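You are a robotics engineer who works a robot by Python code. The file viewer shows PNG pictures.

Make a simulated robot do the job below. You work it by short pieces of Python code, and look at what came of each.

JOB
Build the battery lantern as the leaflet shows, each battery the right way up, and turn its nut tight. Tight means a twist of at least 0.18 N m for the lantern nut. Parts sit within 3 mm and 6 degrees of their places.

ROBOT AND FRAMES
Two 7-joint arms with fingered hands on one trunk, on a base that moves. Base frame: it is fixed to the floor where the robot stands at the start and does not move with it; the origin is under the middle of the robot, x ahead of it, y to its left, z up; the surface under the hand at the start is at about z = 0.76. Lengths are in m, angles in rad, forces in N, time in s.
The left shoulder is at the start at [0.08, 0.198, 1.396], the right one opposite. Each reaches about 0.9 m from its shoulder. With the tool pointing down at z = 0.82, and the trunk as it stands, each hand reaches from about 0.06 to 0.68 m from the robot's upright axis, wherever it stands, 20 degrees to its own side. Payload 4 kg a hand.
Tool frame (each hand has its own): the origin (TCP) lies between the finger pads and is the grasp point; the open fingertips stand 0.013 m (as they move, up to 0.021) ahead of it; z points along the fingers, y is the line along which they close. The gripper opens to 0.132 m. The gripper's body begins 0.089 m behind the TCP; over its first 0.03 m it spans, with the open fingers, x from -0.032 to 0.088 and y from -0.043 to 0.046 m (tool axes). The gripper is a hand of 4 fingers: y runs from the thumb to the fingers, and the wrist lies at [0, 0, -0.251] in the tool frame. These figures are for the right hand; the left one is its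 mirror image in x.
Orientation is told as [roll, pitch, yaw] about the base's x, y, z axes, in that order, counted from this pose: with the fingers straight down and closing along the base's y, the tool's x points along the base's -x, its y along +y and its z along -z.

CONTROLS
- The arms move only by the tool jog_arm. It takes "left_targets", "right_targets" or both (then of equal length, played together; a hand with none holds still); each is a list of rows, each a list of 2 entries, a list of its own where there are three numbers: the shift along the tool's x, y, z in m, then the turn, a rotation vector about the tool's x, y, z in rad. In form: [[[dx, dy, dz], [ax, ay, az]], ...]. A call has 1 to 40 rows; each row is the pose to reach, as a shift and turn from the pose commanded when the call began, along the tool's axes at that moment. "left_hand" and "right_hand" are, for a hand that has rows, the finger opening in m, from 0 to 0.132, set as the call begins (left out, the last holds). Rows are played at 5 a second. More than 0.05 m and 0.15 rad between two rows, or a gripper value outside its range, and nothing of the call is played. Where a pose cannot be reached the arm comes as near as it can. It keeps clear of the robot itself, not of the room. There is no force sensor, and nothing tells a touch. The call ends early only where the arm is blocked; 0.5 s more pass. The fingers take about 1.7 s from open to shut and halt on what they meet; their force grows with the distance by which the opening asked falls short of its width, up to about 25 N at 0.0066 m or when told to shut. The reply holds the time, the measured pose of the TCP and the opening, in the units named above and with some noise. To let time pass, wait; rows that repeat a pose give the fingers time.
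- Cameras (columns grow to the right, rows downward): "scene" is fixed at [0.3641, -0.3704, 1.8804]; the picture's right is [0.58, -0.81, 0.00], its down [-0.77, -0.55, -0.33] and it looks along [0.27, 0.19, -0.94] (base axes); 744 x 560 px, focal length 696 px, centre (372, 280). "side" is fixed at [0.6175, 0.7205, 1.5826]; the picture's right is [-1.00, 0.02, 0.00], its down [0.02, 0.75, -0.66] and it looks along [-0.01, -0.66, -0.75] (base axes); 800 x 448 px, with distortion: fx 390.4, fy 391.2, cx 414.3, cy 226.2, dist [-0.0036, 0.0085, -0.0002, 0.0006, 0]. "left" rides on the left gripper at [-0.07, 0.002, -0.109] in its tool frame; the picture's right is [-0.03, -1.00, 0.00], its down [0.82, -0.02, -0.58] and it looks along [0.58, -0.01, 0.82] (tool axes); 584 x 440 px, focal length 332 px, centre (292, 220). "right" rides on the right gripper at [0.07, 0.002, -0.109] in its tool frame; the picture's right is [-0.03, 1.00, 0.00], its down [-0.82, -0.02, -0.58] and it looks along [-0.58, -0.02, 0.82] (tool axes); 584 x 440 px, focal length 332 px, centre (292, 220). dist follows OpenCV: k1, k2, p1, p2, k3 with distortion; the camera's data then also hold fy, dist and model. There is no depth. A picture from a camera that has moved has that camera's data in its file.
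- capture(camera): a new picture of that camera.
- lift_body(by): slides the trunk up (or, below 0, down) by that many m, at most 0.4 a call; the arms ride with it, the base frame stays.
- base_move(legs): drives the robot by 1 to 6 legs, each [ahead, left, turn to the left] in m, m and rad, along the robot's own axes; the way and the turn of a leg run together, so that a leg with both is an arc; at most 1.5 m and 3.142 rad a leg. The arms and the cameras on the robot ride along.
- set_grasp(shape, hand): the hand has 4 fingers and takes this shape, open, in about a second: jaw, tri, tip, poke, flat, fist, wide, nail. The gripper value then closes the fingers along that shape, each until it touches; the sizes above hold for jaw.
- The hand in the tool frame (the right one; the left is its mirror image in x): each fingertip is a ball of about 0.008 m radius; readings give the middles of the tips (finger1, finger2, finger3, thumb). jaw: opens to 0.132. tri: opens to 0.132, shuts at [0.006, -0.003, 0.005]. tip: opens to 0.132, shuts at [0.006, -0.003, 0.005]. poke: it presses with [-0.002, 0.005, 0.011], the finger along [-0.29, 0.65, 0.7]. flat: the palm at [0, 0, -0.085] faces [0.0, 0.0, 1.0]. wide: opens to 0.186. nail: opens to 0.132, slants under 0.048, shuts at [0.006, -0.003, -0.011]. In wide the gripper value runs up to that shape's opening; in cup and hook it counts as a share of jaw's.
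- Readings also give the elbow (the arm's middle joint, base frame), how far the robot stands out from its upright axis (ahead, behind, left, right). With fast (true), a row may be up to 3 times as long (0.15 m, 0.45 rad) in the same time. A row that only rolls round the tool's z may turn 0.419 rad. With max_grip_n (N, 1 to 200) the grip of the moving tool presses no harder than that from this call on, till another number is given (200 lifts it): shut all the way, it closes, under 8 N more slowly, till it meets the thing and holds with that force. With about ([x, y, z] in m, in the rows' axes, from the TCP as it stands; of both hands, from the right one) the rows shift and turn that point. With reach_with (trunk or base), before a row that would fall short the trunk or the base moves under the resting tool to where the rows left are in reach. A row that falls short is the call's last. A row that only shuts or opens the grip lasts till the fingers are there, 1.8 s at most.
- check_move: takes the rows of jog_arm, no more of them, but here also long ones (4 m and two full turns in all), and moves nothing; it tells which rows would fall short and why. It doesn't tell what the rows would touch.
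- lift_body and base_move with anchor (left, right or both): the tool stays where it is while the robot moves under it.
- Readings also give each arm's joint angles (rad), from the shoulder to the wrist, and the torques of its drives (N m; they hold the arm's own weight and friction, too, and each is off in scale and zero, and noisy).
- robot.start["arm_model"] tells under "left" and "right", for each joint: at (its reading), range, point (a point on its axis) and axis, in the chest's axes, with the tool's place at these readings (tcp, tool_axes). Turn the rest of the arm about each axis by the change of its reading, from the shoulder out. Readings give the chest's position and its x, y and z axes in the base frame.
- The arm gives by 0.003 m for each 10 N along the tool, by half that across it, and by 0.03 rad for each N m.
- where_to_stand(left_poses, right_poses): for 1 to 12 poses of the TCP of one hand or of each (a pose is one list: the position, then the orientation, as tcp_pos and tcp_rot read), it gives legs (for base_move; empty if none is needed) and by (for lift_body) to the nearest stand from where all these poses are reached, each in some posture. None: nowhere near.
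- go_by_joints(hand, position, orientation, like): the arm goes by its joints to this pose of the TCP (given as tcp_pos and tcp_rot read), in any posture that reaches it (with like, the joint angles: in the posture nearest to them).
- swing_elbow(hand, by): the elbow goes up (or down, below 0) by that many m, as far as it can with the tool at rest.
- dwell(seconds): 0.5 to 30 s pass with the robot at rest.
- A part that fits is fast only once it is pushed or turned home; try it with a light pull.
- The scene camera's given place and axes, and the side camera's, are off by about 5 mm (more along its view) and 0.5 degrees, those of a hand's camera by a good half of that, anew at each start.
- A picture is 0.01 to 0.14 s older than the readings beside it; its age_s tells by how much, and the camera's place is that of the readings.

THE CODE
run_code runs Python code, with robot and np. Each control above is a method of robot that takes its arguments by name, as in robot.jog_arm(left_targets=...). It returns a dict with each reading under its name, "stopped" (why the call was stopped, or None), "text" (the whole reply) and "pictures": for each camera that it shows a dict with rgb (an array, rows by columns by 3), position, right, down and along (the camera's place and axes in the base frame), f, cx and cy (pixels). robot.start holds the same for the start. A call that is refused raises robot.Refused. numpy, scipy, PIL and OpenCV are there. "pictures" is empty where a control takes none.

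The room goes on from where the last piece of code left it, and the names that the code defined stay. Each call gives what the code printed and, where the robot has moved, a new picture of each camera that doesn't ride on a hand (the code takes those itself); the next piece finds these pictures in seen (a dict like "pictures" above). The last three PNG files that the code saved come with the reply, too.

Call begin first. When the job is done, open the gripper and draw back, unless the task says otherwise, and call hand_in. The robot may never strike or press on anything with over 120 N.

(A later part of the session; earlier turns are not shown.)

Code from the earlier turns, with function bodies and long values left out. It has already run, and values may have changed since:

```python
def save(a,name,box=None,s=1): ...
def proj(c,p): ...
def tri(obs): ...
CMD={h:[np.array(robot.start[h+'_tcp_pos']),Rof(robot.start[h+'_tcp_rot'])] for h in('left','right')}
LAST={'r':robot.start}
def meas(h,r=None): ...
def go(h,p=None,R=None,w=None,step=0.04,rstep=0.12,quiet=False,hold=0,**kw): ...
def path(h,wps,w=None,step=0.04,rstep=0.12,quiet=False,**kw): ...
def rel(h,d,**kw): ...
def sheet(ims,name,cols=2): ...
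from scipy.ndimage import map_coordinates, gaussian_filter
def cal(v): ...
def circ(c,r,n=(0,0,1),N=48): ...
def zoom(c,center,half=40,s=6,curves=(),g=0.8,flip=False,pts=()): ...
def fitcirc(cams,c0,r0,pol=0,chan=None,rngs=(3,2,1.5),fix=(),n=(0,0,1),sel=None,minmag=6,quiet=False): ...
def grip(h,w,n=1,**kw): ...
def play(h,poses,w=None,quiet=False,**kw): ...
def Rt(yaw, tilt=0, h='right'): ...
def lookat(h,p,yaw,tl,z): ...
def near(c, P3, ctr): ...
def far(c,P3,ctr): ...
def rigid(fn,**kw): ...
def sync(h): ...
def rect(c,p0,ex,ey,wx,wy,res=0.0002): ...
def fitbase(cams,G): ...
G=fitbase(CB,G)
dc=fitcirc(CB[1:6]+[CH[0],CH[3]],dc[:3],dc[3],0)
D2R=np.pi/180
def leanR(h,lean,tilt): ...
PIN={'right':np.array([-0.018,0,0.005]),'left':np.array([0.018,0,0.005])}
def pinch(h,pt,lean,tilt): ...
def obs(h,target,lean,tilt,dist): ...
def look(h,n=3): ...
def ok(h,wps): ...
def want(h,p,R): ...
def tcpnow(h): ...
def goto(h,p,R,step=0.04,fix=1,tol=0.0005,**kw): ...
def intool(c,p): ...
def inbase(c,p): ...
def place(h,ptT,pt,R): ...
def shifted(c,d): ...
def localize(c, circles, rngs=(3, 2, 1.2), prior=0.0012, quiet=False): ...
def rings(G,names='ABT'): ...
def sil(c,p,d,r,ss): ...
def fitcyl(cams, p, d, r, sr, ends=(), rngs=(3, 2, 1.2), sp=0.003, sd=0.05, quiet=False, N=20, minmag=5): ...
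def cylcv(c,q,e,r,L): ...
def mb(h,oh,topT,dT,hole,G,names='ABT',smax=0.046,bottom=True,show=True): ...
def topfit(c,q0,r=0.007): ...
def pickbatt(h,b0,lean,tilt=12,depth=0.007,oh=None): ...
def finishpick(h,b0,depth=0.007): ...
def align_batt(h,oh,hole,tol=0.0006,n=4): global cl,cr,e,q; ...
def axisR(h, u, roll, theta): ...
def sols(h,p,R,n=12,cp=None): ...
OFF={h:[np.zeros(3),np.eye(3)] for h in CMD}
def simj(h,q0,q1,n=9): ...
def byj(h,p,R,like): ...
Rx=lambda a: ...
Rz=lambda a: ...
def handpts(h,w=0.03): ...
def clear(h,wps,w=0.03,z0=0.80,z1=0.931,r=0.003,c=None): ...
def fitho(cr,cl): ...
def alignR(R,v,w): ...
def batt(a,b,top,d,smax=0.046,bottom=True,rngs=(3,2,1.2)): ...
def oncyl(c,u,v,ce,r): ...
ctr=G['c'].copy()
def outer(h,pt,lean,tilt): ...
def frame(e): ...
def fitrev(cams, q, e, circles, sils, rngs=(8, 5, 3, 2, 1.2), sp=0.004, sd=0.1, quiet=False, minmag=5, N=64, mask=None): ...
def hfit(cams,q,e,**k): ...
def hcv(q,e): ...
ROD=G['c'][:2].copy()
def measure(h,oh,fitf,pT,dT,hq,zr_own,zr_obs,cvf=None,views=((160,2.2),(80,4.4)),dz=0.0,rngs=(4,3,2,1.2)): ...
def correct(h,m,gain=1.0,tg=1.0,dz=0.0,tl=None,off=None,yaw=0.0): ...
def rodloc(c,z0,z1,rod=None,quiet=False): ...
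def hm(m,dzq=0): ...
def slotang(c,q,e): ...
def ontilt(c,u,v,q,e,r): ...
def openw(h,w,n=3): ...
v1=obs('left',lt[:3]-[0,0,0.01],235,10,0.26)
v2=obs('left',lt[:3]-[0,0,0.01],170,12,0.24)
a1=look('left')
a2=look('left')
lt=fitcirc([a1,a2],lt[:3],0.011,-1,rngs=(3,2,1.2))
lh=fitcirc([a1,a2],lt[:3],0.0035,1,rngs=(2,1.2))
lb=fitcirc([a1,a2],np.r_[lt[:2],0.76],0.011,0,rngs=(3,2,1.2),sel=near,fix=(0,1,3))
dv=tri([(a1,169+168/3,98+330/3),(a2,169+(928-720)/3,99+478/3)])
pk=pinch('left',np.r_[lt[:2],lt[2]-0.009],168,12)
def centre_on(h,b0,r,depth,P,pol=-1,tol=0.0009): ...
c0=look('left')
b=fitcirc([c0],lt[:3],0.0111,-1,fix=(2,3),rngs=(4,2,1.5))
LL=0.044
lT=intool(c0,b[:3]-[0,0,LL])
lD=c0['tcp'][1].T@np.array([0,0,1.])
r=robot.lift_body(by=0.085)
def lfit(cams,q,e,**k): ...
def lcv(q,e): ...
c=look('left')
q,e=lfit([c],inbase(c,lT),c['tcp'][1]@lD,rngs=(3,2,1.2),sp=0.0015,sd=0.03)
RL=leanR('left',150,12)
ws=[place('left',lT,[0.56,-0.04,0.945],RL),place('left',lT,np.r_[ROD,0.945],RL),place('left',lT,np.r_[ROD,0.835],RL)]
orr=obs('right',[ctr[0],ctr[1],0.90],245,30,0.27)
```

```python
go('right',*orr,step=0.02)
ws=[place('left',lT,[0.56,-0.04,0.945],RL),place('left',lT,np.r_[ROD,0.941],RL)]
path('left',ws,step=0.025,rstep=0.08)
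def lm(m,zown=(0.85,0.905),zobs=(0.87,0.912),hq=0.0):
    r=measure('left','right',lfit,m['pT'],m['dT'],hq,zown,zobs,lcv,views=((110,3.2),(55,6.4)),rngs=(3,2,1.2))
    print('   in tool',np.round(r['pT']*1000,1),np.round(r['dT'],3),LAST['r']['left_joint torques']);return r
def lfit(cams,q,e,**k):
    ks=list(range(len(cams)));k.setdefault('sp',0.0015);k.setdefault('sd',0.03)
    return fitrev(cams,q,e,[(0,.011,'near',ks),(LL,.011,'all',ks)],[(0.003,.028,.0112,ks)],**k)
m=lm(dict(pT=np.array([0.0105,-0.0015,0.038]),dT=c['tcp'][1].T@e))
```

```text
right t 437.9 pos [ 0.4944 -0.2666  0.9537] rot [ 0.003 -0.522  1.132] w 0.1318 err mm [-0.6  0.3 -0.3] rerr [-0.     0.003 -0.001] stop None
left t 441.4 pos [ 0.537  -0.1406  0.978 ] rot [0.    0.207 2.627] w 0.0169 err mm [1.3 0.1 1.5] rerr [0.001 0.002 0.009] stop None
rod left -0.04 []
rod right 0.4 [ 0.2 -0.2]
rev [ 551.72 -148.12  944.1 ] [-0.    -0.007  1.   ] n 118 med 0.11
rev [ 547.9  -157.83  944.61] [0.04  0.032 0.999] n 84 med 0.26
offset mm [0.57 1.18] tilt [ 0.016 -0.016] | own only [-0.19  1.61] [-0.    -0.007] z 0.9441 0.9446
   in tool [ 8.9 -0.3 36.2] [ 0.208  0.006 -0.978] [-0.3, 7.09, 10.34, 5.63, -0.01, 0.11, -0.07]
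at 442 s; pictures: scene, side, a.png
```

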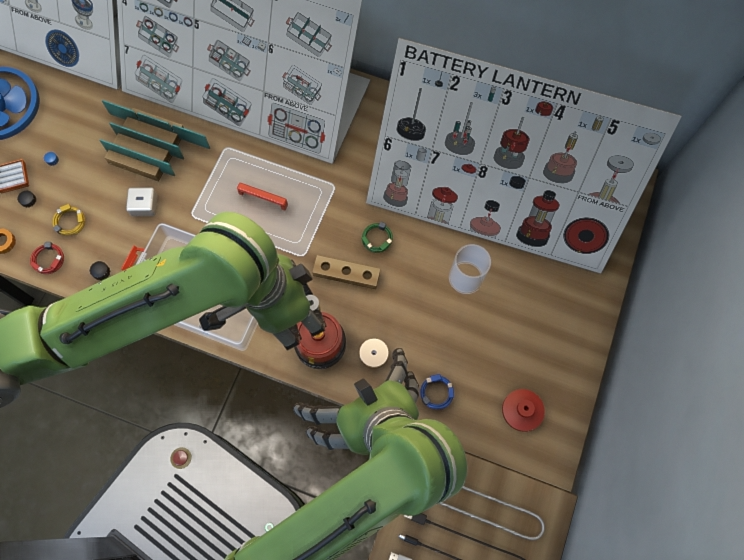

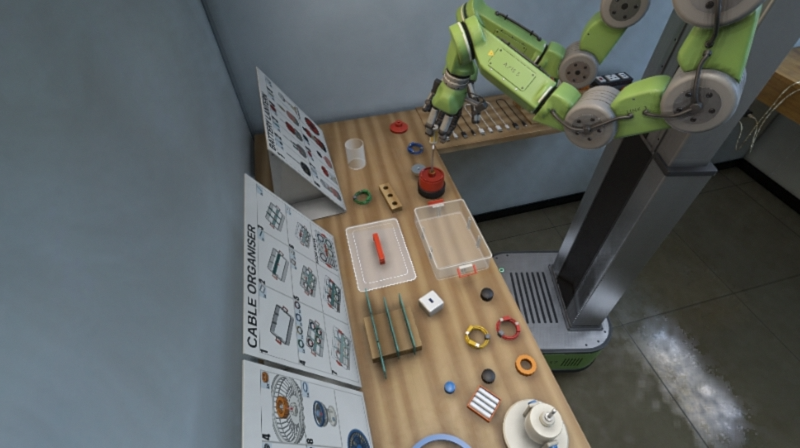

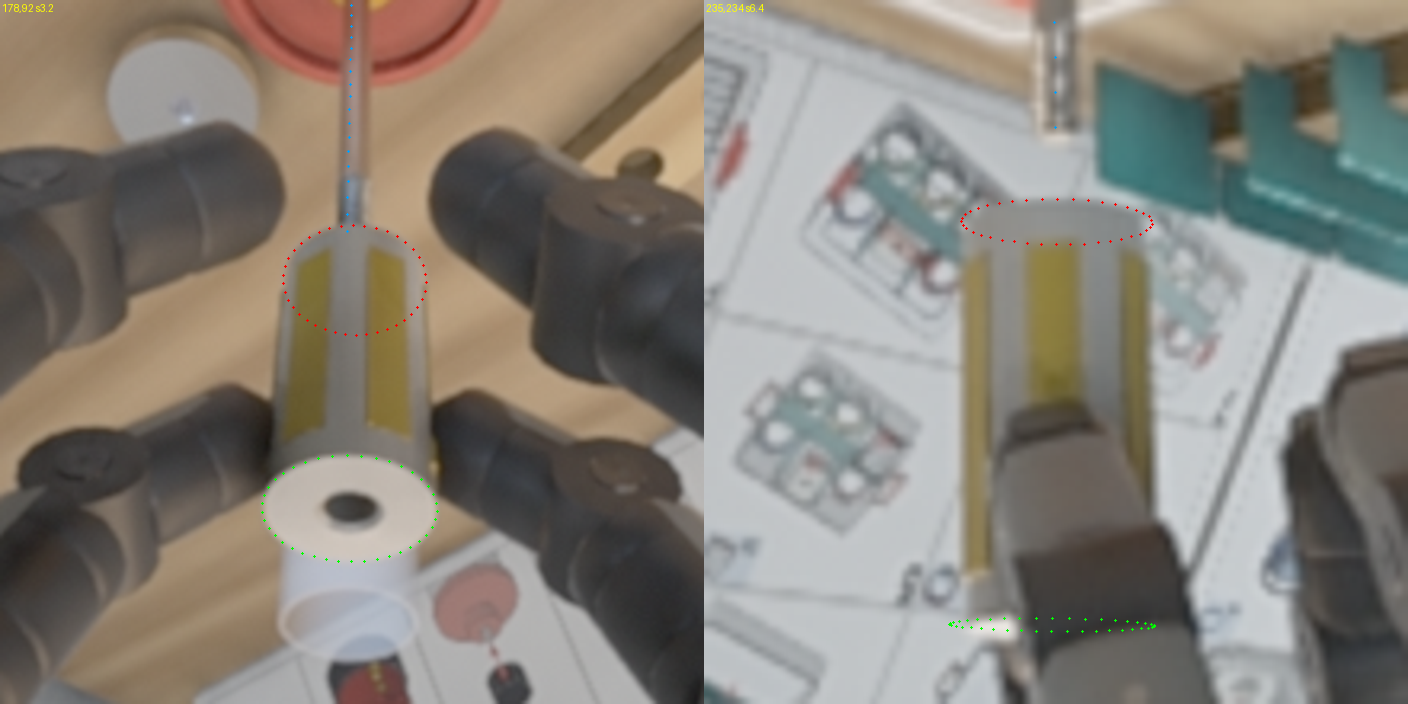

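```python
def pairloc(c,xy,r,z0,z1,span=0.004,tl=(0,0)):
    # sideways offset (m) of a vertical cylinder of radius r from the line at xy, from its two edges
    v=np.r_[np.array(xy)-c['position'][:2],0];L=np.linalg.norm(v);v/=L;t=np.array([-v[1],v[0],0])
    re=r/np.sqrt(1-(r/L)**2);s=np.arange(-re-span-0.001,re+span+0.001,0.00005);zs=np.linspace(z0,z1,30)
    Pq=np.r_[xy,0]+zs[:,None,None]*np.array([0,0,1.])+s[None,:,None]*t
    uv=proj(c,Pq);px=1/np.linalg.norm(uv[15,20]-uv[15,0])*0.001;k=max(2,int(round(px*0.6/0.00005)))
    pr=np.stack([map_coordinates(c['rgb'][...,i].astype(float),[uv[...,1]-.5,uv[...,0]-.5],order=1,mode='nearest') for i in range(3)],-1)
    g=np.zeros(pr.shape[:2]);g[:,k:-k]=np.linalg.norm(pr[:,2*k:]-pr[:,:-2*k],axis=-1);g=np.sqrt(g).mean(0)**2
    o=np.arange(-span,span,0.00005);sc=np.sqrt(np.interp(o-re,s,g)*np.interp(o+re,s,g));o0=o[sc.argmax()];es=[]
    for sg in(-1,1):
        w=abs(s-(o0+sg*re))<max(1.3*px,0.0007);ww=np.clip(g[w]-0.6*g[w].max(),0,None);es.append((ww*s[w]).sum()/ww.sum())
    return (es[0]+es[1])/2,(es[1]-es[0])/2,t
def rodloc(c,z0,z1,rod=None,quiet=False):
    o,rr,t=pairloc(c,ROD if rod is None else rod,0.003,z0,z1);dl=-o
    if not quiet: print('rod',c.get('h'),round(dl*1000,2),'r',round(rr*1000,2))
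    s=shifted(c,t*dl)
    if 'tcp' in c: s['tcp']=(c['tcp'][0]+t*dl,c['tcp'][1])
    return s,t
m=lm(m,zown=(0.87,0.91))
for c in(m['a'],m['b']):
    z=m['q'][2];print([np.round(np.array(pairloc(c,ROD,0.0112,z+a_,z+b_)[:2])*1000,2) for a_,b_ in((0.004,0.012),(0.012,0.022))])
```

```text
rod left -1.0 r 2.86
rod right 0.38 r 2.8
rev [ 551.25 -149.08  944.16] [-0.001 -0.007  1.   ] n 118 med 0.11
rev [ 548.22 -158.27  944.95] [0.012 0.008 1.   ] n 77 med 0.23
offset mm [ 0.52 -0.01] tilt [ 0.003 -0.009] | own only [-0.66  0.66] [-0.001 -0.007] z 0.9442 0.9449
   in tool [ 8.9 -0.3 36.1] [ 0.208  0.006 -0.978] [-0.26, 7.13, 10.35, 5.7, 0.01, 0.11, -0.06]
[array([ 0.11, 11.36]), array([ 0.01, 11.28])]
[array([-0.22, 11.11]), array([-0.16, 11.09])]
at 443 s; pictures: scene, side, a.png
```

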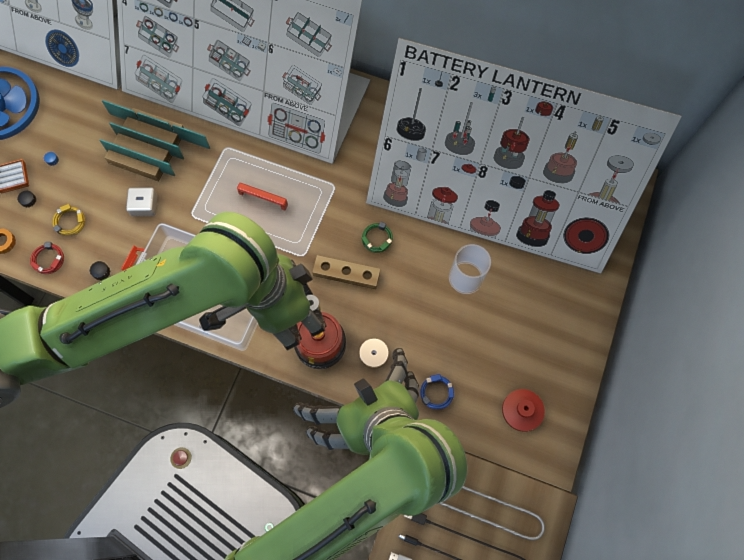

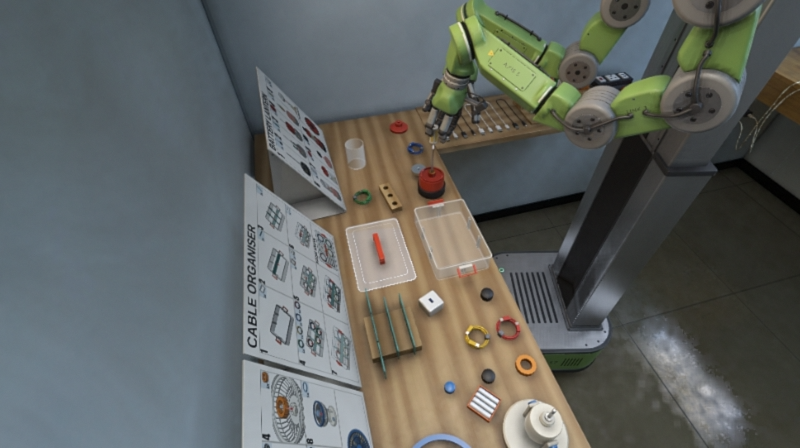

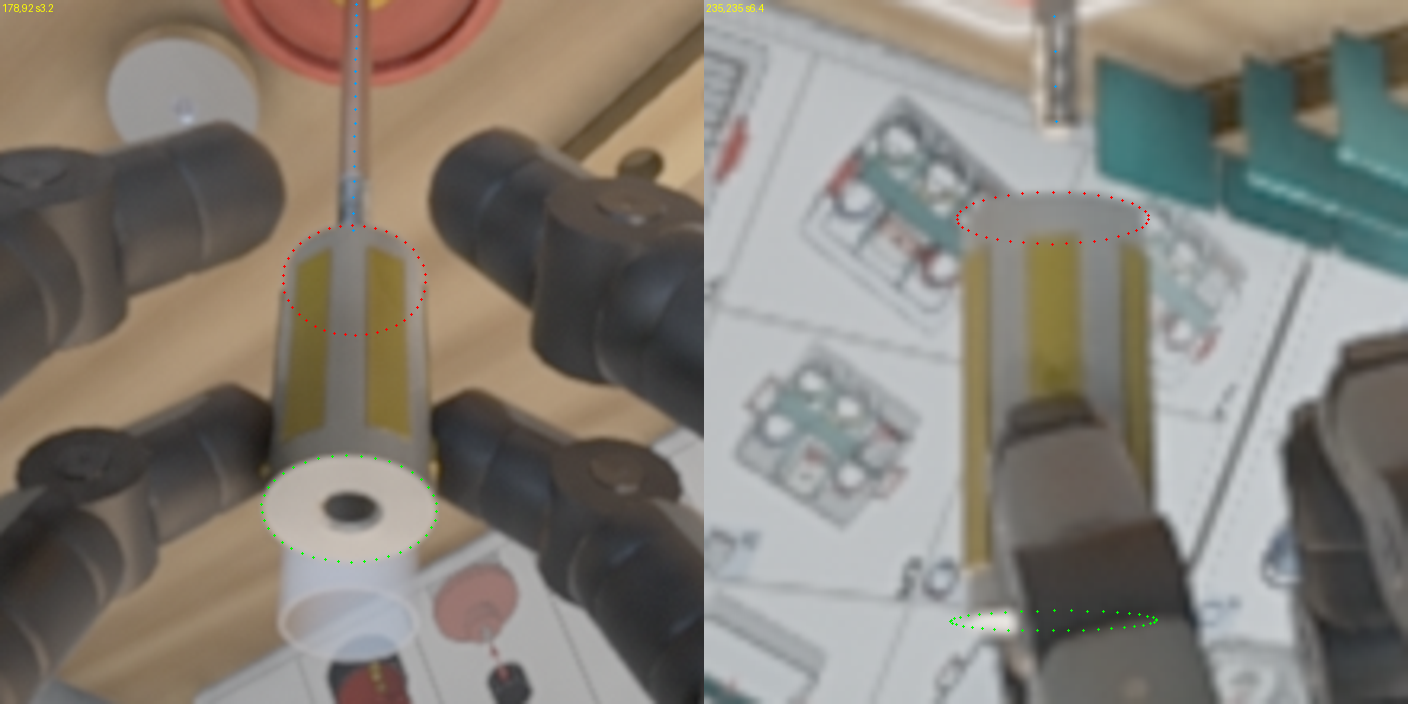

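```python
def lat(h,oh,r,zs,zown,zobs,show=None):
    a,ta=rodloc(look(h),*zown,quiet=True);b,tb=rodloc(look(oh),*zobs,quiet=True);Mx=np.array([ta[:2],tb[:2]]);o=[]
    for z0,z1 in zs:
        pa=pairloc(a,ROD,r,z0,z1);pb=pairloc(b,ROD,r,z0,z1);o.append(np.linalg.solve(Mx,[pa[0],pb[0]]))
        print('  z',round(z0,4),'off',np.round(o[-1]*1000,2),'r',round(pa[1]*1000,2),round(pb[1]*1000,2),end=' |')
    print(LAST['r'][h+'_joint torques'])
    if show is not None: sheet([zoom(a,show,110,3.2,g=0.6),zoom(b,show,55,6.4,g=0.6)],'a.png')
    return o,a,b
zb=0.9432;zc=CMD['left'][0][2]
def ledlat():
    z=zb+CMD['left'][0][2]-zc
    zo=(0.85,min(0.91,z-0.022)) if z>0.89 else (max(z+0.06,0.895),0.925)
    o,a,b=lat('left','right',0.0112,[(z+0.004,z+0.012),(z+0.014,z+0.024)],zo,(0.845,min(0.912,z-0.008)) if z>0.865 else (0.9,0.915),np.r_[ROD,z+0.015])
    t=fitcirc([a],inbase(a,m['pT']+m['dT']*LL),0.011,-1,fix=(2,3),quiet=True);print('  top pixel',proj(a,t[:3]),'z',round(z,4));return o
rel('left',[0,0,-0.008],step=0.002,quiet=True)
for i in range(4):
    o=ledlat()
    if np.linalg.norm(o[0])<0.00045: break
    rel('left',np.r_[-0.7*o[0],0],quiet=True)
if np.linalg.norm(o[0])<0.0006:
    rel('left',[0,0,-0.009],step=0.0015,quiet=True);o=ledlat()
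```

```text
z 0.9392 off [ 0.87 -0.58] r 11.36 11.29 |  z 0.9492 off [ 0.85 -0.24] r 11.34 11.08 |[-0.29, 7.24, 10.31, 5.62, 0.01, 0.11, -0.04]
  top pixel [288.1249 252.6438] z 0.9352
  z 0.9392 off [1.35 1.04] r 11.45 11.19 |  z 0.9492 off [0.83 0.93] r 11.32 11.03 |[-0.3, 6.99, 10.3, 5.61, -0.01, 0.11, -0.04]
  top pixel [286.0179 251.7206] z 0.9352
  z 0.9392 off [-0.23 -0.11] r 11.42 11.06 |  z 0.9492 off [-0.4   0.13] r 11.41 11.05 |[-0.3, 7.13, 10.32, 5.61, 0.0, 0.12, -0.05]
  top pixel [287.8451 252.3045] z 0.9352
  z 0.9302 off [-0.24  0.67] r 11.44 11.3 |  z 0.9402 off [-0.05  0.63] r 11.42 11.13 |[-0.25, 7.09, 10.24, 5.63, -0.01, 0.13, -0.04]
  top pixel [287.6545 252.2169] z 0.9262
at 452 s; pictures: scene, side, a.png
```

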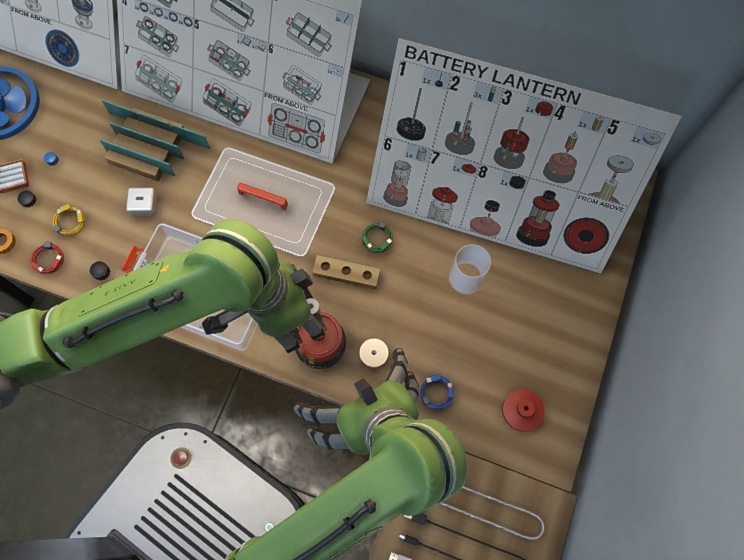

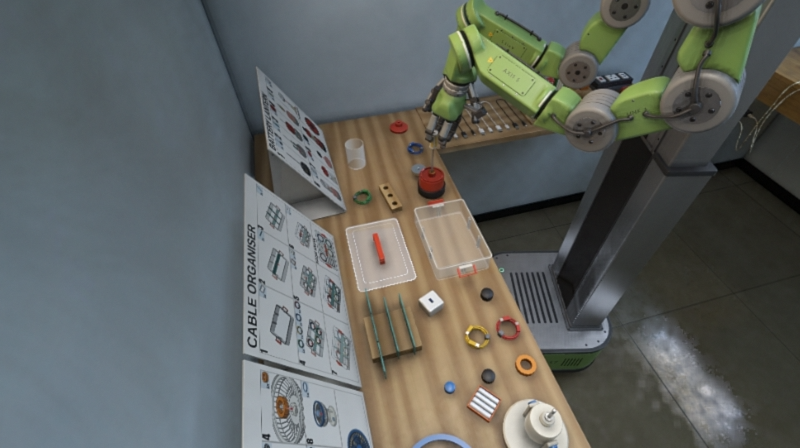

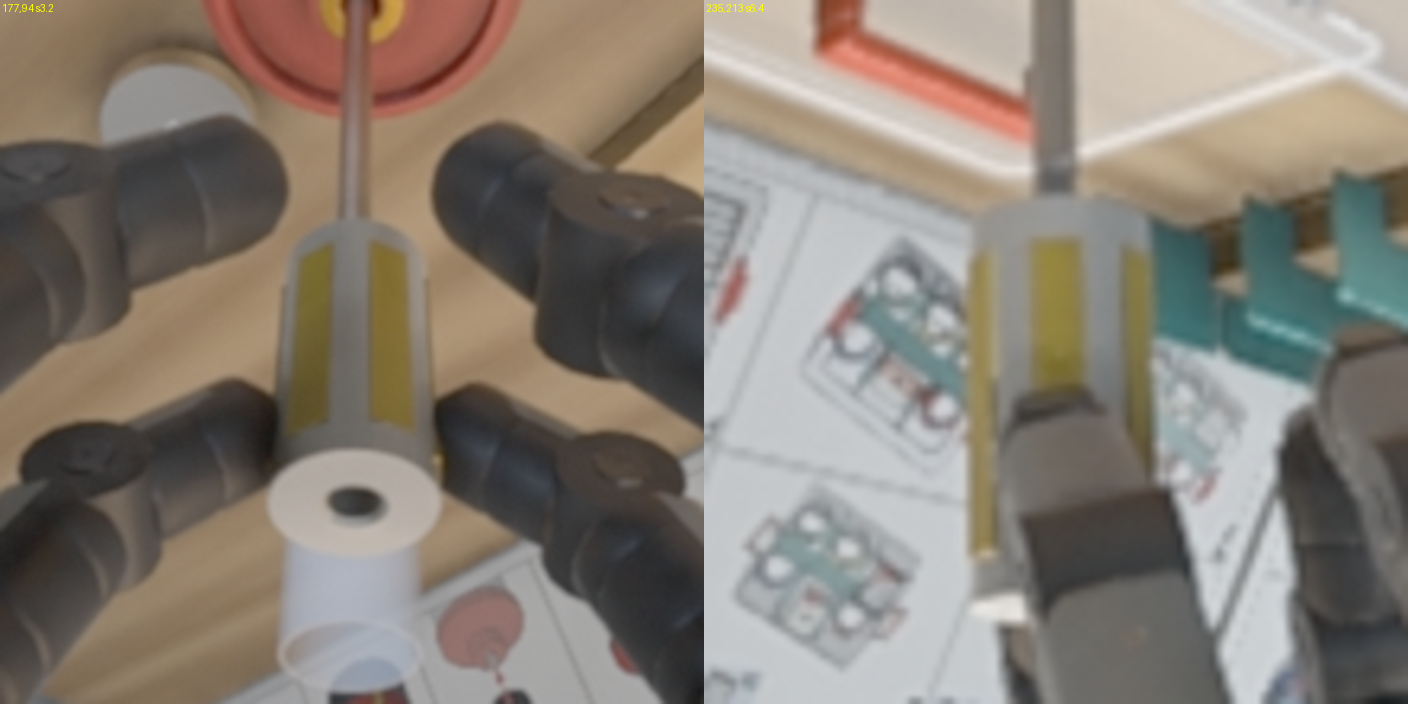

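```python
for dz in(-0.016,-0.02,-0.025,-0.026):
    rel('left',np.r_[-0.5*np.clip(o[1],-.001,.001),0],quiet=True)
    rel('left',[0,0,dz],step=0.0025);o=ledlat()
    if abs(meas('left')[0][2]-CMD['left'][0][2])>0.003 or np.linalg.norm(o[1])>0.002: print('check');break
```

```text
left t 454.2 pos [ 0.5358 -0.1401  0.9438] rot [0.002 0.207 2.627] w 0.0169 err mm [1.6 1.3 0.3] rerr [-0.     0.003  0.009] stop None
  z 0.9142 off [-0.49  0.1 ] r 11.02 11.14 |  z 0.9242 off [-0.55  0.58] r 11.38 11.23 |[-0.28, 7.04, 10.15, 5.72, -0.01, 0.12, -0.05]
  top pixel [286.6128 251.9511] z 0.9102
left t 457.9 pos [ 0.5357 -0.1411  0.9241] rot [0.    0.207 2.627] w 0.0165 err mm [1.2 0.5 0.6] rerr [0.001 0.002 0.009] stop None
  z 0.8942 off [-0.73 -0.08] r 11.16 11.05 |  z 0.9042 off [-0.62  0.32] r 11.41 11.1 |[-0.26, 6.96, 9.99, 5.61, -0.02, 0.04, -0.04]
  top pixel [287.0442 252.4514] z 0.8902
left t 461.9 pos [ 0.5359 -0.1398  0.9004] rot [0.    0.207 2.627] w 0.0167 err mm [1.1 2.  1.9] rerr [0.001 0.002 0.009] stop None
  z 0.8692 off [-0.1   0.32] r 11.46 11.11 |  z 0.8792 off [-0.19  0.21] r 11.42 10.98 |[-0.21, 7.03, 9.93, 5.69, -0.01, 0.14, -0.04]
  top pixel [286.2038 251.9333] z 0.8652
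left t 466.0 pos [ 0.5362 -0.1406  0.8733] rot [0.    0.207 2.627] w 0.0175 err mm [1.3 1.3 0.8] rerr [0.001 0.002 0.009] stop None
  z 0.8432 off [-0.05 -1.08] r 10.98 11.2 |  z 0.8532 off [-2.75  0.55] r 11.37 11.21 |[-0.33, 7.15, 9.81, 5.72, -0.01, 0.14, -0.06]
  top pixel [287.1707 252.6686] z 0.8392
check
at 467 s; pictures: scene, side, a.png
```

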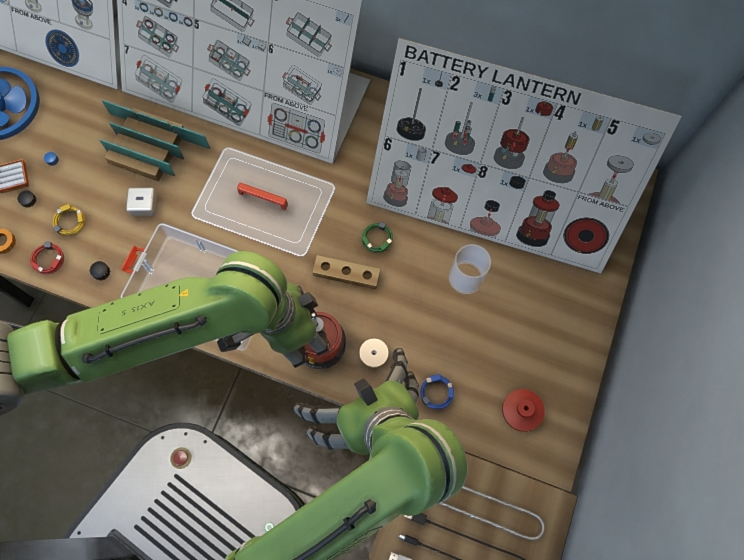

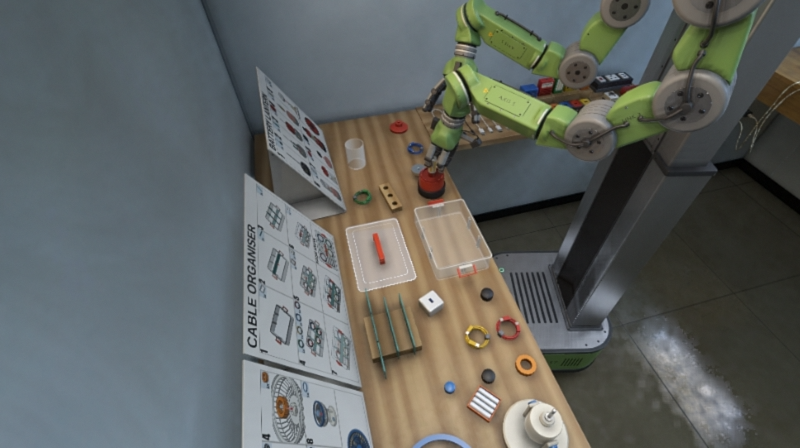

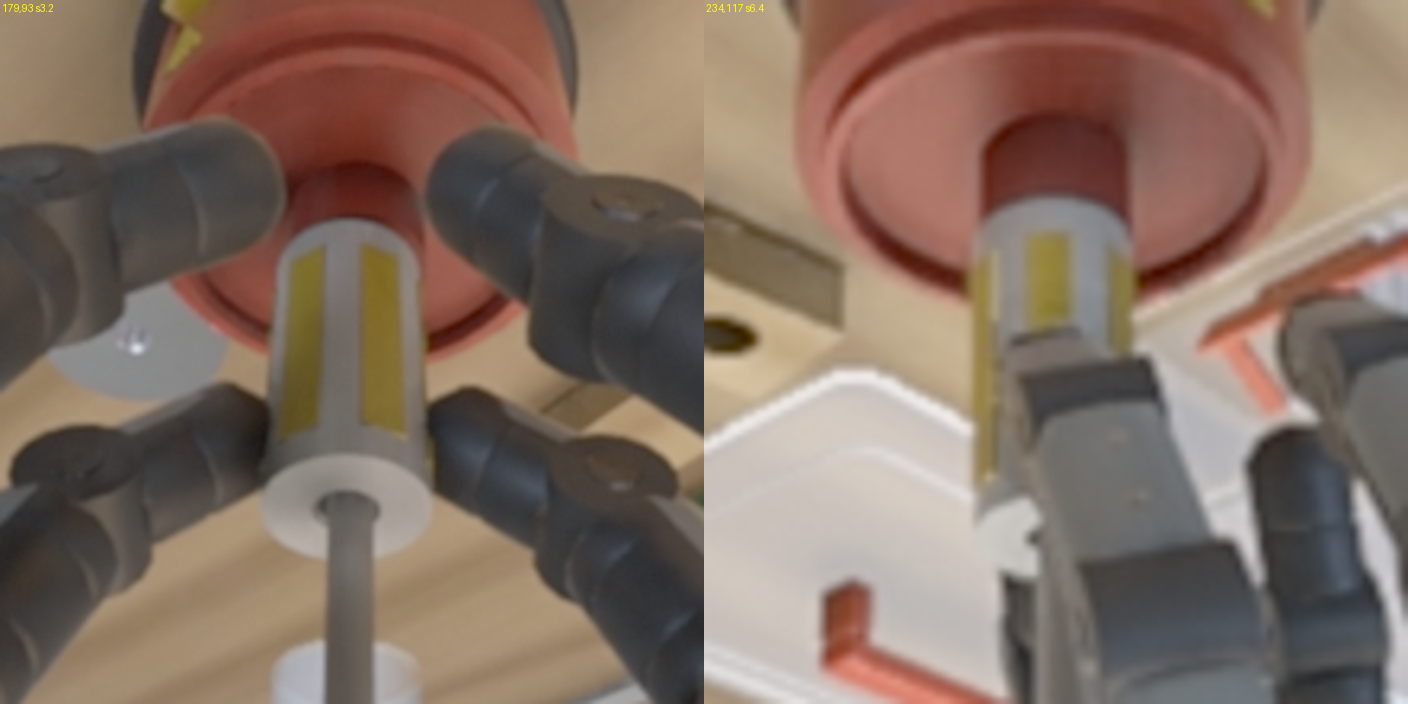

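```python
rel('left',[0,0,-0.003],step=0.0008);print(LAST['r']['left_joint torques'])
openw('left',0.05)
rel('left',[0,0,0.03],step=0.008,quiet=True)
oL=np.array([np.cos(150*D2R),np.sin(150*D2R),0])
ws=[(CMD['left'][0]+oL*0.06+[0,0,0.02],CMD['left'][1])];print(clear('left',ws,0.05));path('left',ws,step=0.015)
ol=obs('left',[ctr[0],ctr[1],0.895],140,30,0.29);print(ol[0],ok('left',[ol]),clear('left',[ol],0.132))
go('left',*ol,w=0.132,step=0.02)
cr=look('right');cl=look('left')
q,e=lfit([cr,cl],np.r_[ROD,0.8355],[0,0,1.],rngs=(3,2,1.2))
sheet([zoom(c,q+e*0.03,110,3.2,lcv(q,e)) for c in(cr,cl)],'a.png')
```

```text
left t 468.3 pos [ 0.5351 -0.1396  0.8709] rot [0.    0.209 2.627] w 0.0168 err mm [0.2 2.3 1.4] rerr [0.    0.    0.009] stop None
[0.01, 6.42, 8.81, 4.97, 0.05, 0.04, -0.11]
left w 0.0506 [[-0.018, 0.0339, 0.0052], [0.0186, 0.0324, 0.0054], [0.0181, -0.033, 0.0049], [-0.0179, -0.033, 0.0051]]
open [ 0.0339  0.0324 -0.033  -0.033 ]
[21]
left t 472.5 pos [ 0.4839 -0.1114  0.9208] rot [0.    0.207 2.627] w 0.0506 err mm [1.  0.5 1.3] rerr [0.001 0.002 0.009] stop None
[ 0.4367 -0.0562  0.9574] True [89]
left t 474.9 pos [ 0.4359 -0.0555  0.9594] rot [0.001 0.522 2.448] w 0.1316 err mm [-0.8  0.7  2. ] rerr [0.    0.002 0.004] stop None
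rev [ 551.9  -149.27  837.17] [0.    0.013 1.   ] n 168 med 0.16
at 476 s; pictures: scene, side, a.png
```

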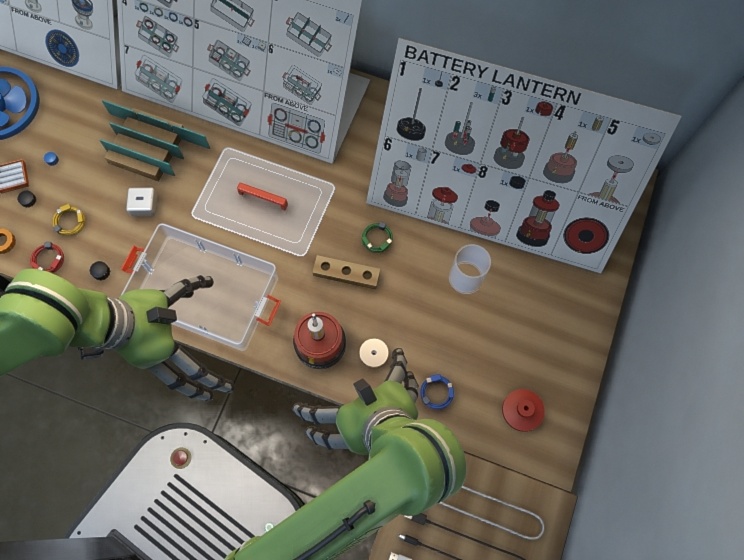

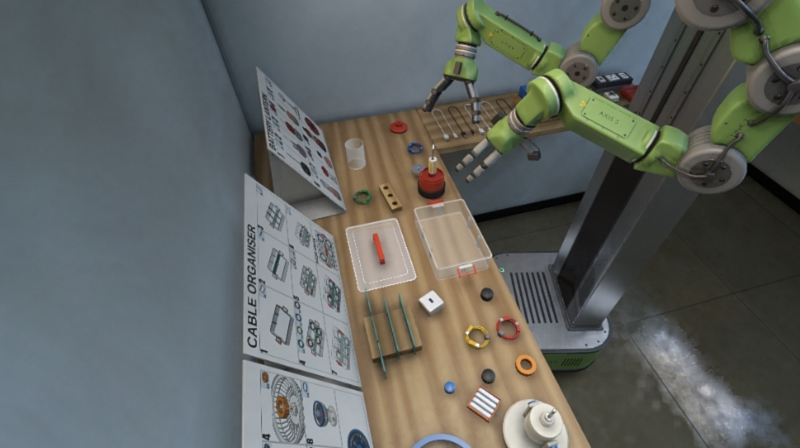

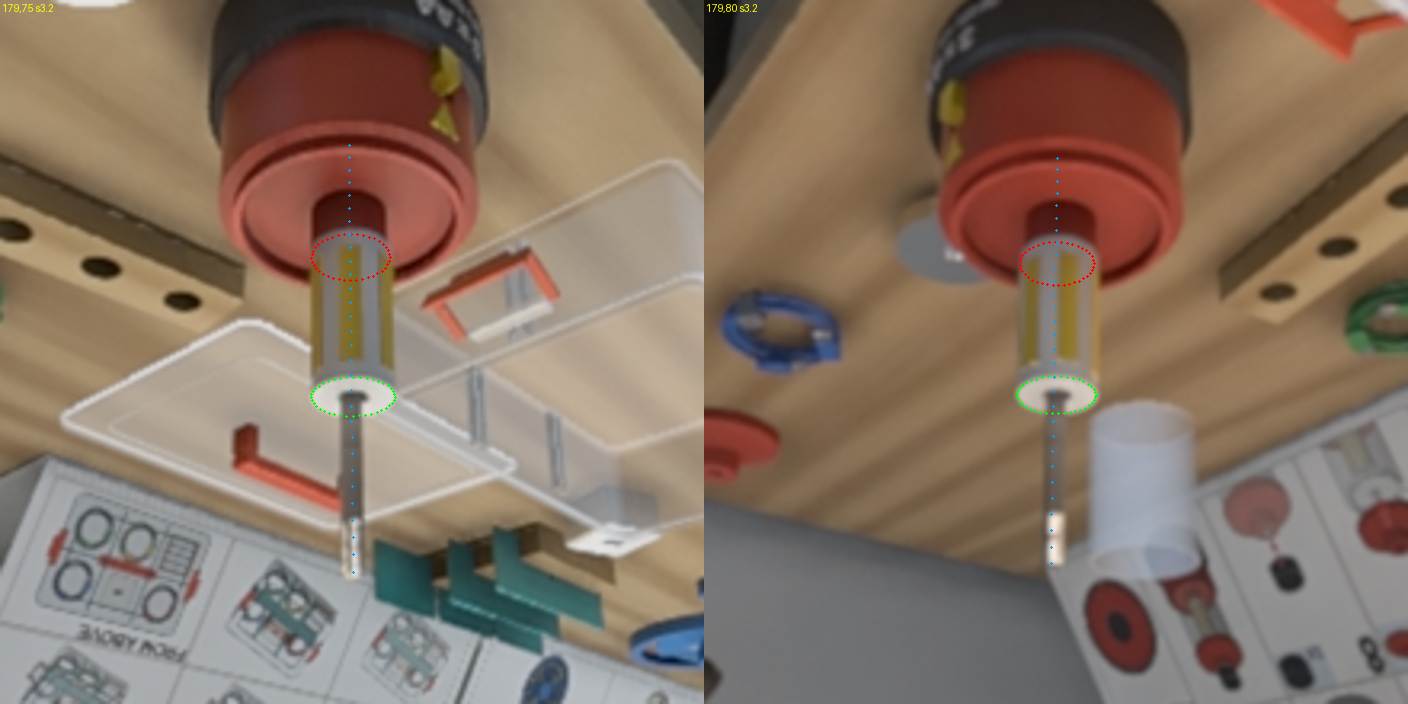

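```python
OFF['right']=[np.zeros(3),np.eye(3)]
v1=obs('right',dc[:3]-[0,0,.006],275,35,0.22);print(v1[0])
ws=[([0.54,-0.31,0.92],leanR('right',262,30)),v1];print(ok('right',ws),clear('right',ws,0.132),clear('right',ws,0.132,0.76,0.83,0.042))
path('right',ws,step=0.02);a1=look('right',5)
def four(h,pt,lean,tilt=0):
    R=leanR(h,lean,tilt);return np.array(pt,float)-R@np.array([0,0,0.005]),R
dp=four('right',np.r_[dc[:2],0.773],280)
ws=[(dp[0]+[0.005,-0.03,0.07],dp[1]),(dp[0]+[0,0,0.04],dp[1])];print(ok('right',ws+[dp]),clear('right',ws+[dp],0.06),clear('right',ws+[dp],0.06,0.76,0.825,0.042))
path('right',ws,w=0.06,step=0.02);a2=look('right',5)
dc2=fitcirc([a1,a2],dc[:3],dc[3],0,rngs=(3,2,1.2),minmag=3)
sheet([zoom(a1,dc[:3]-[0,0,.006],55,7,[circ(dc2[:3],dc2[3]),circ(dc2[:3]-[0,0,.009],dc2[3])]),zoom(a2,dc[:3],110,3.5,[circ(dc2[:3],dc2[3])])],'a.png')
```

```text
[ 0.5948 -0.3182  0.797 ]
right hand would fall short: row 2 (row 2: joint 7 at its end (1 is at the shoulder); short by 0.007 m and 0.017 rad; another posture of the arm reach [127, 144] [140, 108]
NOTE ['right hand out of reach, approached as far as the arm can: row 11 (row 11: joint 7 at its end (1 is at the shoulder); short by 0.006 m and 0.017 rad)']
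STOPPED None
right t 478.5 pos [ 0.5933 -0.3187  0.801 ] rot [-0.006 -0.609  1.652] w 0.1318 err mm [-1.5 -0.5  4. ] rerr [-0.001 -0.005 -0.009] stop None
Traceback (most recent call last):
  File "code97", line 5, in <module>
    path('right',ws,step=0.02);a1=look('right',5)
    ~~~~^^^^^^^^^^^^^^^^^^^^^^
  File "code3", line 42, in path
    return play(h,rows_for(h,wps,step,rstep),w,quiet,**kw)
  File "code20", line 17, in play
    print('STOPPED',r['stopped']); status(h); CMD[h]=list(meas(h,r)); raise RuntimeError('move ended short')
                                                                      ^^^^^^^^^^^^^^^^^^^^^^^^^^^^^^^^^^^^^^
RuntimeError: move ended short
at 479 s; pictures: scene, side
```

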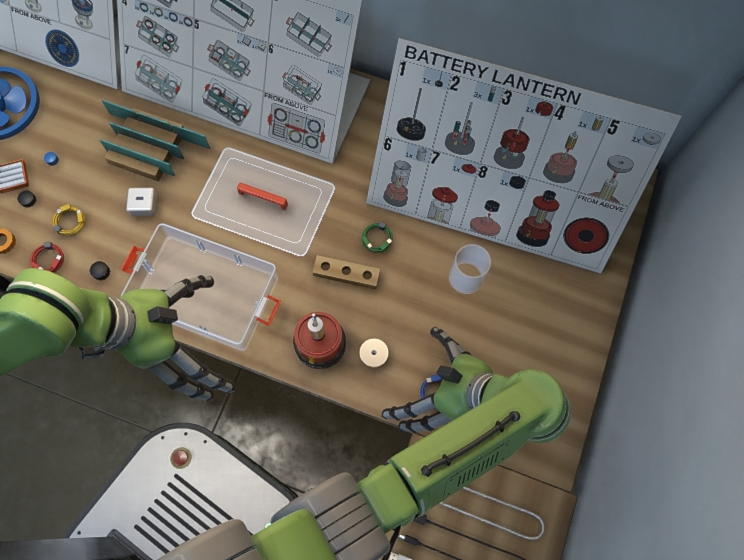

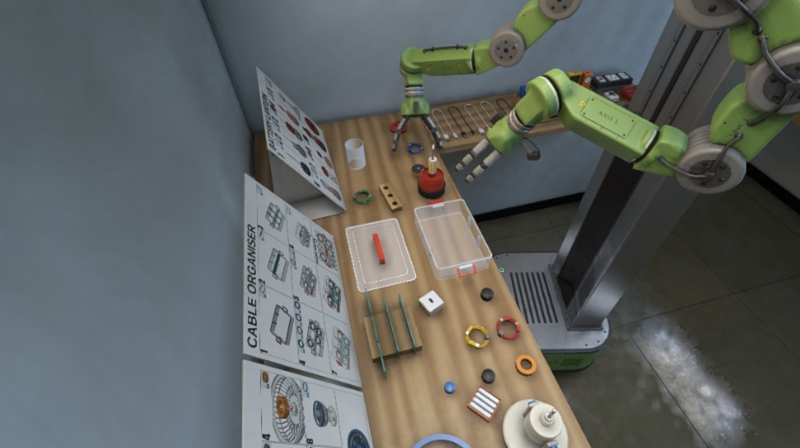

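```python
sync('right');a1=look('right',5)
def four(h,pt,lean,tilt=0):
    R=leanR(h,lean,tilt);return np.array(pt,float)-R@np.array([0,0,0.005]),R
def safe(h,ws,more=(),**k):
    r=ok(h,list(ws)+list(more))
    if r is not True: raise RuntimeError(r)
    return path(h,ws,**k)
dp=four('right',np.r_[dc[:2],0.773],262)
ws=[(CMD['right'][0]+[0,0,0.05],leanR('right',265,25)),(dp[0]+[0.005,-0.03,0.07],dp[1]),(dp[0]+[0,0,0.04],dp[1])];print(clear('right',ws+[dp],0.06),clear('right',ws+[dp],0.06,0.76,0.825,0.042))
safe('right',ws,[dp],w=0.06,step=0.02);a2=look('right',5);print(LAST['r']['right_joint angles'])
dc2=fitcirc([a1,a2],dc[:3],dc[3],0,rngs=(3,2,1.2),minmag=3)
sheet([zoom(a1,dc[:3]-[0,0,.006],55,7,[circ(dc2[:3],dc2[3]),circ(dc2[:3]-[0,0,.009],dc2[3])]),zoom(a2,dc[:3],110,3.5,[circ(dc2[:3],dc2[3])])],'a.png')
```

```text
right t 479.0 pos [ 0.5935 -0.3186  0.8009] rot [-0.008 -0.607  1.651] w 0.1318 err mm [ 0.2 -1.1  0.1] rerr [-0.    -0.002  0.001] stop None
[135, 63, 33, 33] [99, 42, 6, 3]
right t 481.9 pos [ 0.5884 -0.2297  0.8185] rot [-0.001  0.003  1.431] w 0.0589 err mm [-0.1  1.3  0.5] rerr [-0.003 -0.001 -0.   ] stop None
[-0.113, 0.117, 0.182, 1.326, 0.653, -1.986, -2.234]
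circle [ 588.43 -230.12  777.06   23.27] n 84 med 0.14
at 482 s; pictures: scene, side, a.png
```

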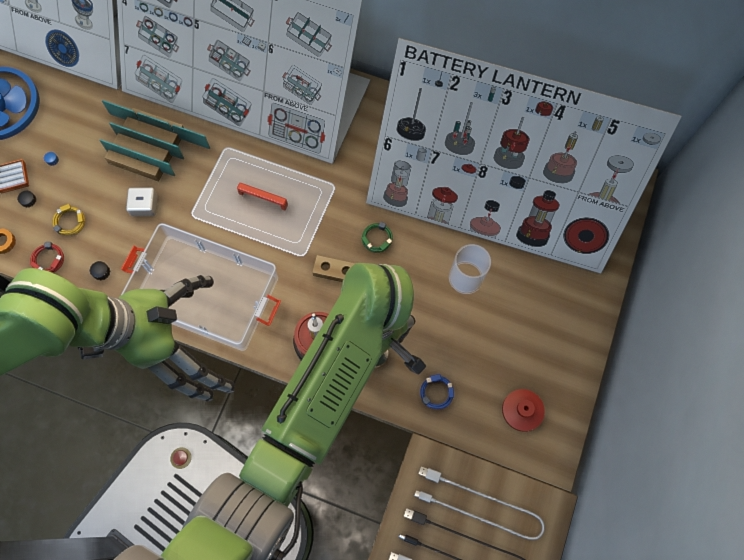

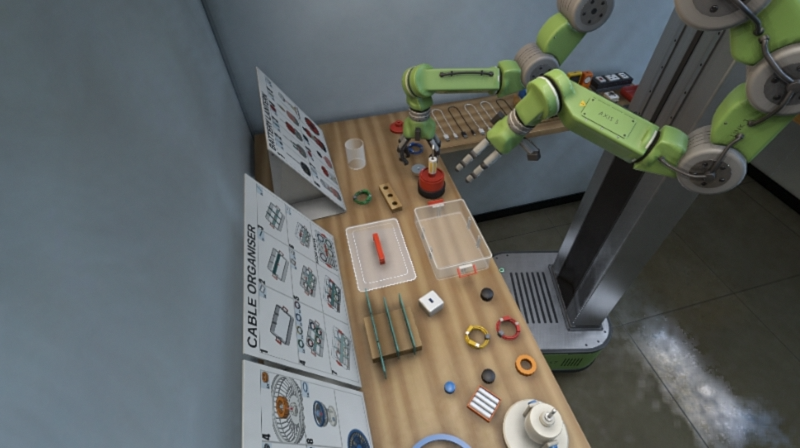

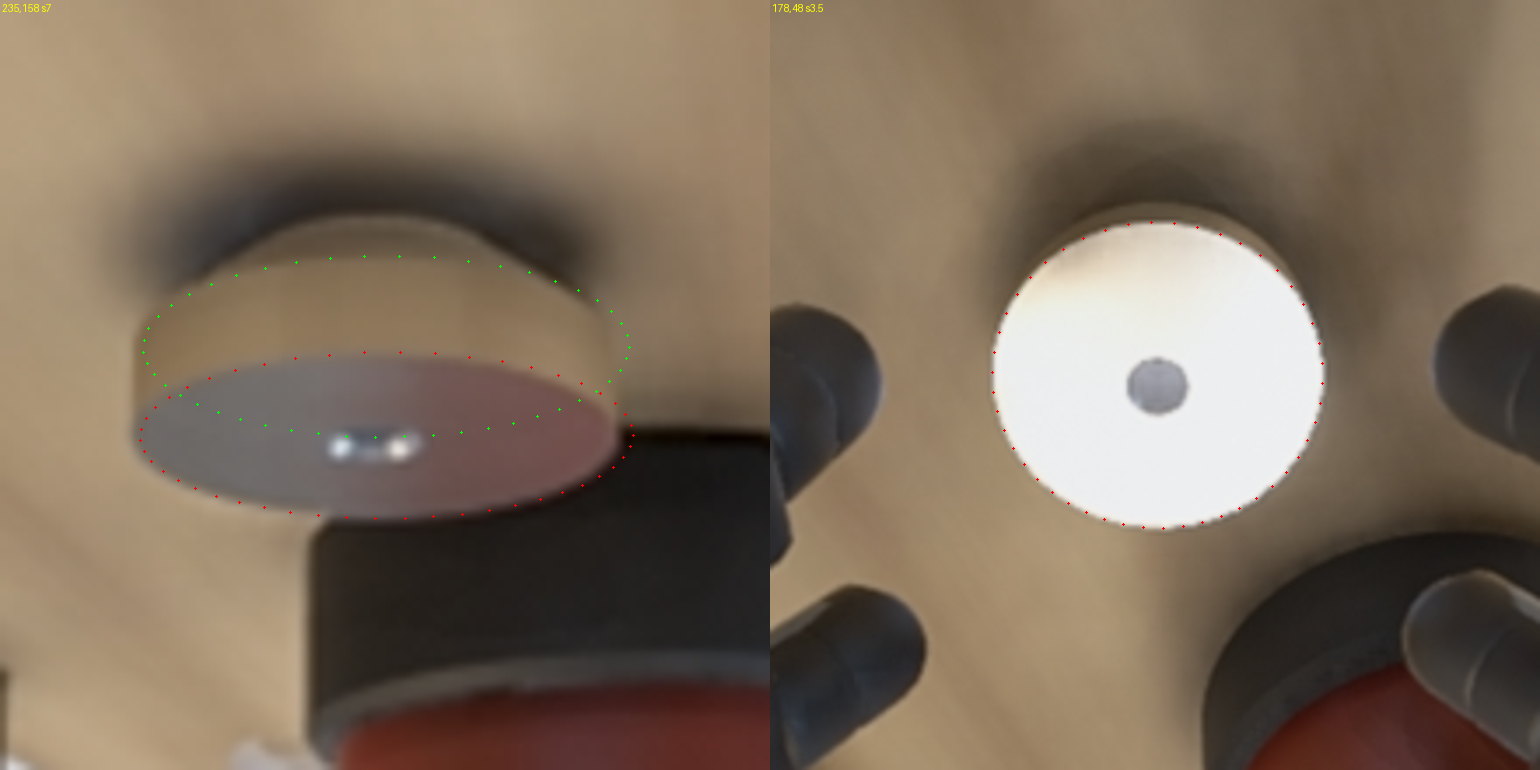

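```python
dp=four('right',np.r_[dc2[0],dc2[1]-0.0004,0.7728],288)
ws=[(dp[0]+[0,0,0.03],dp[1])];print(clear('right',ws+[dp],0.047),clear('right',ws+[dp],0.047,0.76,0.825,0.042))
safe('right',ws,[dp],w=0.047,step=0.02)
goto('right',dp[0]+[0,0,0.018],dp[1],step=0.012,fix=1)
goto('right',*dp,step=0.006,fix=1)
c,b,g=centre_on('right',dc2,0.0233,0.0043,np.array([0,0,0.005]),pol=0)
print(LAST['r']['right_fingertips'])
save(zoom(c,(292,200),130,3,[circ(b[:3],.0233)]),'a.png')
```

```text
[17, 17] [8, 23]
right t 483.7 pos [ 0.5877 -0.2301  0.8068] rot [-0.003 -0.002  1.886] w 0.0457 err mm [-0.7  0.4 -1. ] rerr [ 0.003 -0.002  0.001] stop None
right err mm [ 1.6 -1.   0.3] mrad [-2.9  0.7 -1.4]
right err mm [-0.8 -0.5 -0.4] mrad [-2.4  1.3 -0.2]
right err mm [-0.   0.8 -1.1] mrad [-2.7  0.9 -1.3]
right err mm [-0.3 -0.8 -0.9] mrad [-2.9  1.5 -1.8]
grasp point in tool [-0.0006 -0.0002  0.0061] [289.3041 203.0143]
[[0.0188, 0.0302, 0.0048], [-0.0182, 0.0315, 0.0052], [-0.0178, -0.0302, 0.0048], [0.0182, -0.0305, 0.0057]]
at 489 s; pictures: scene, side, a.png
```

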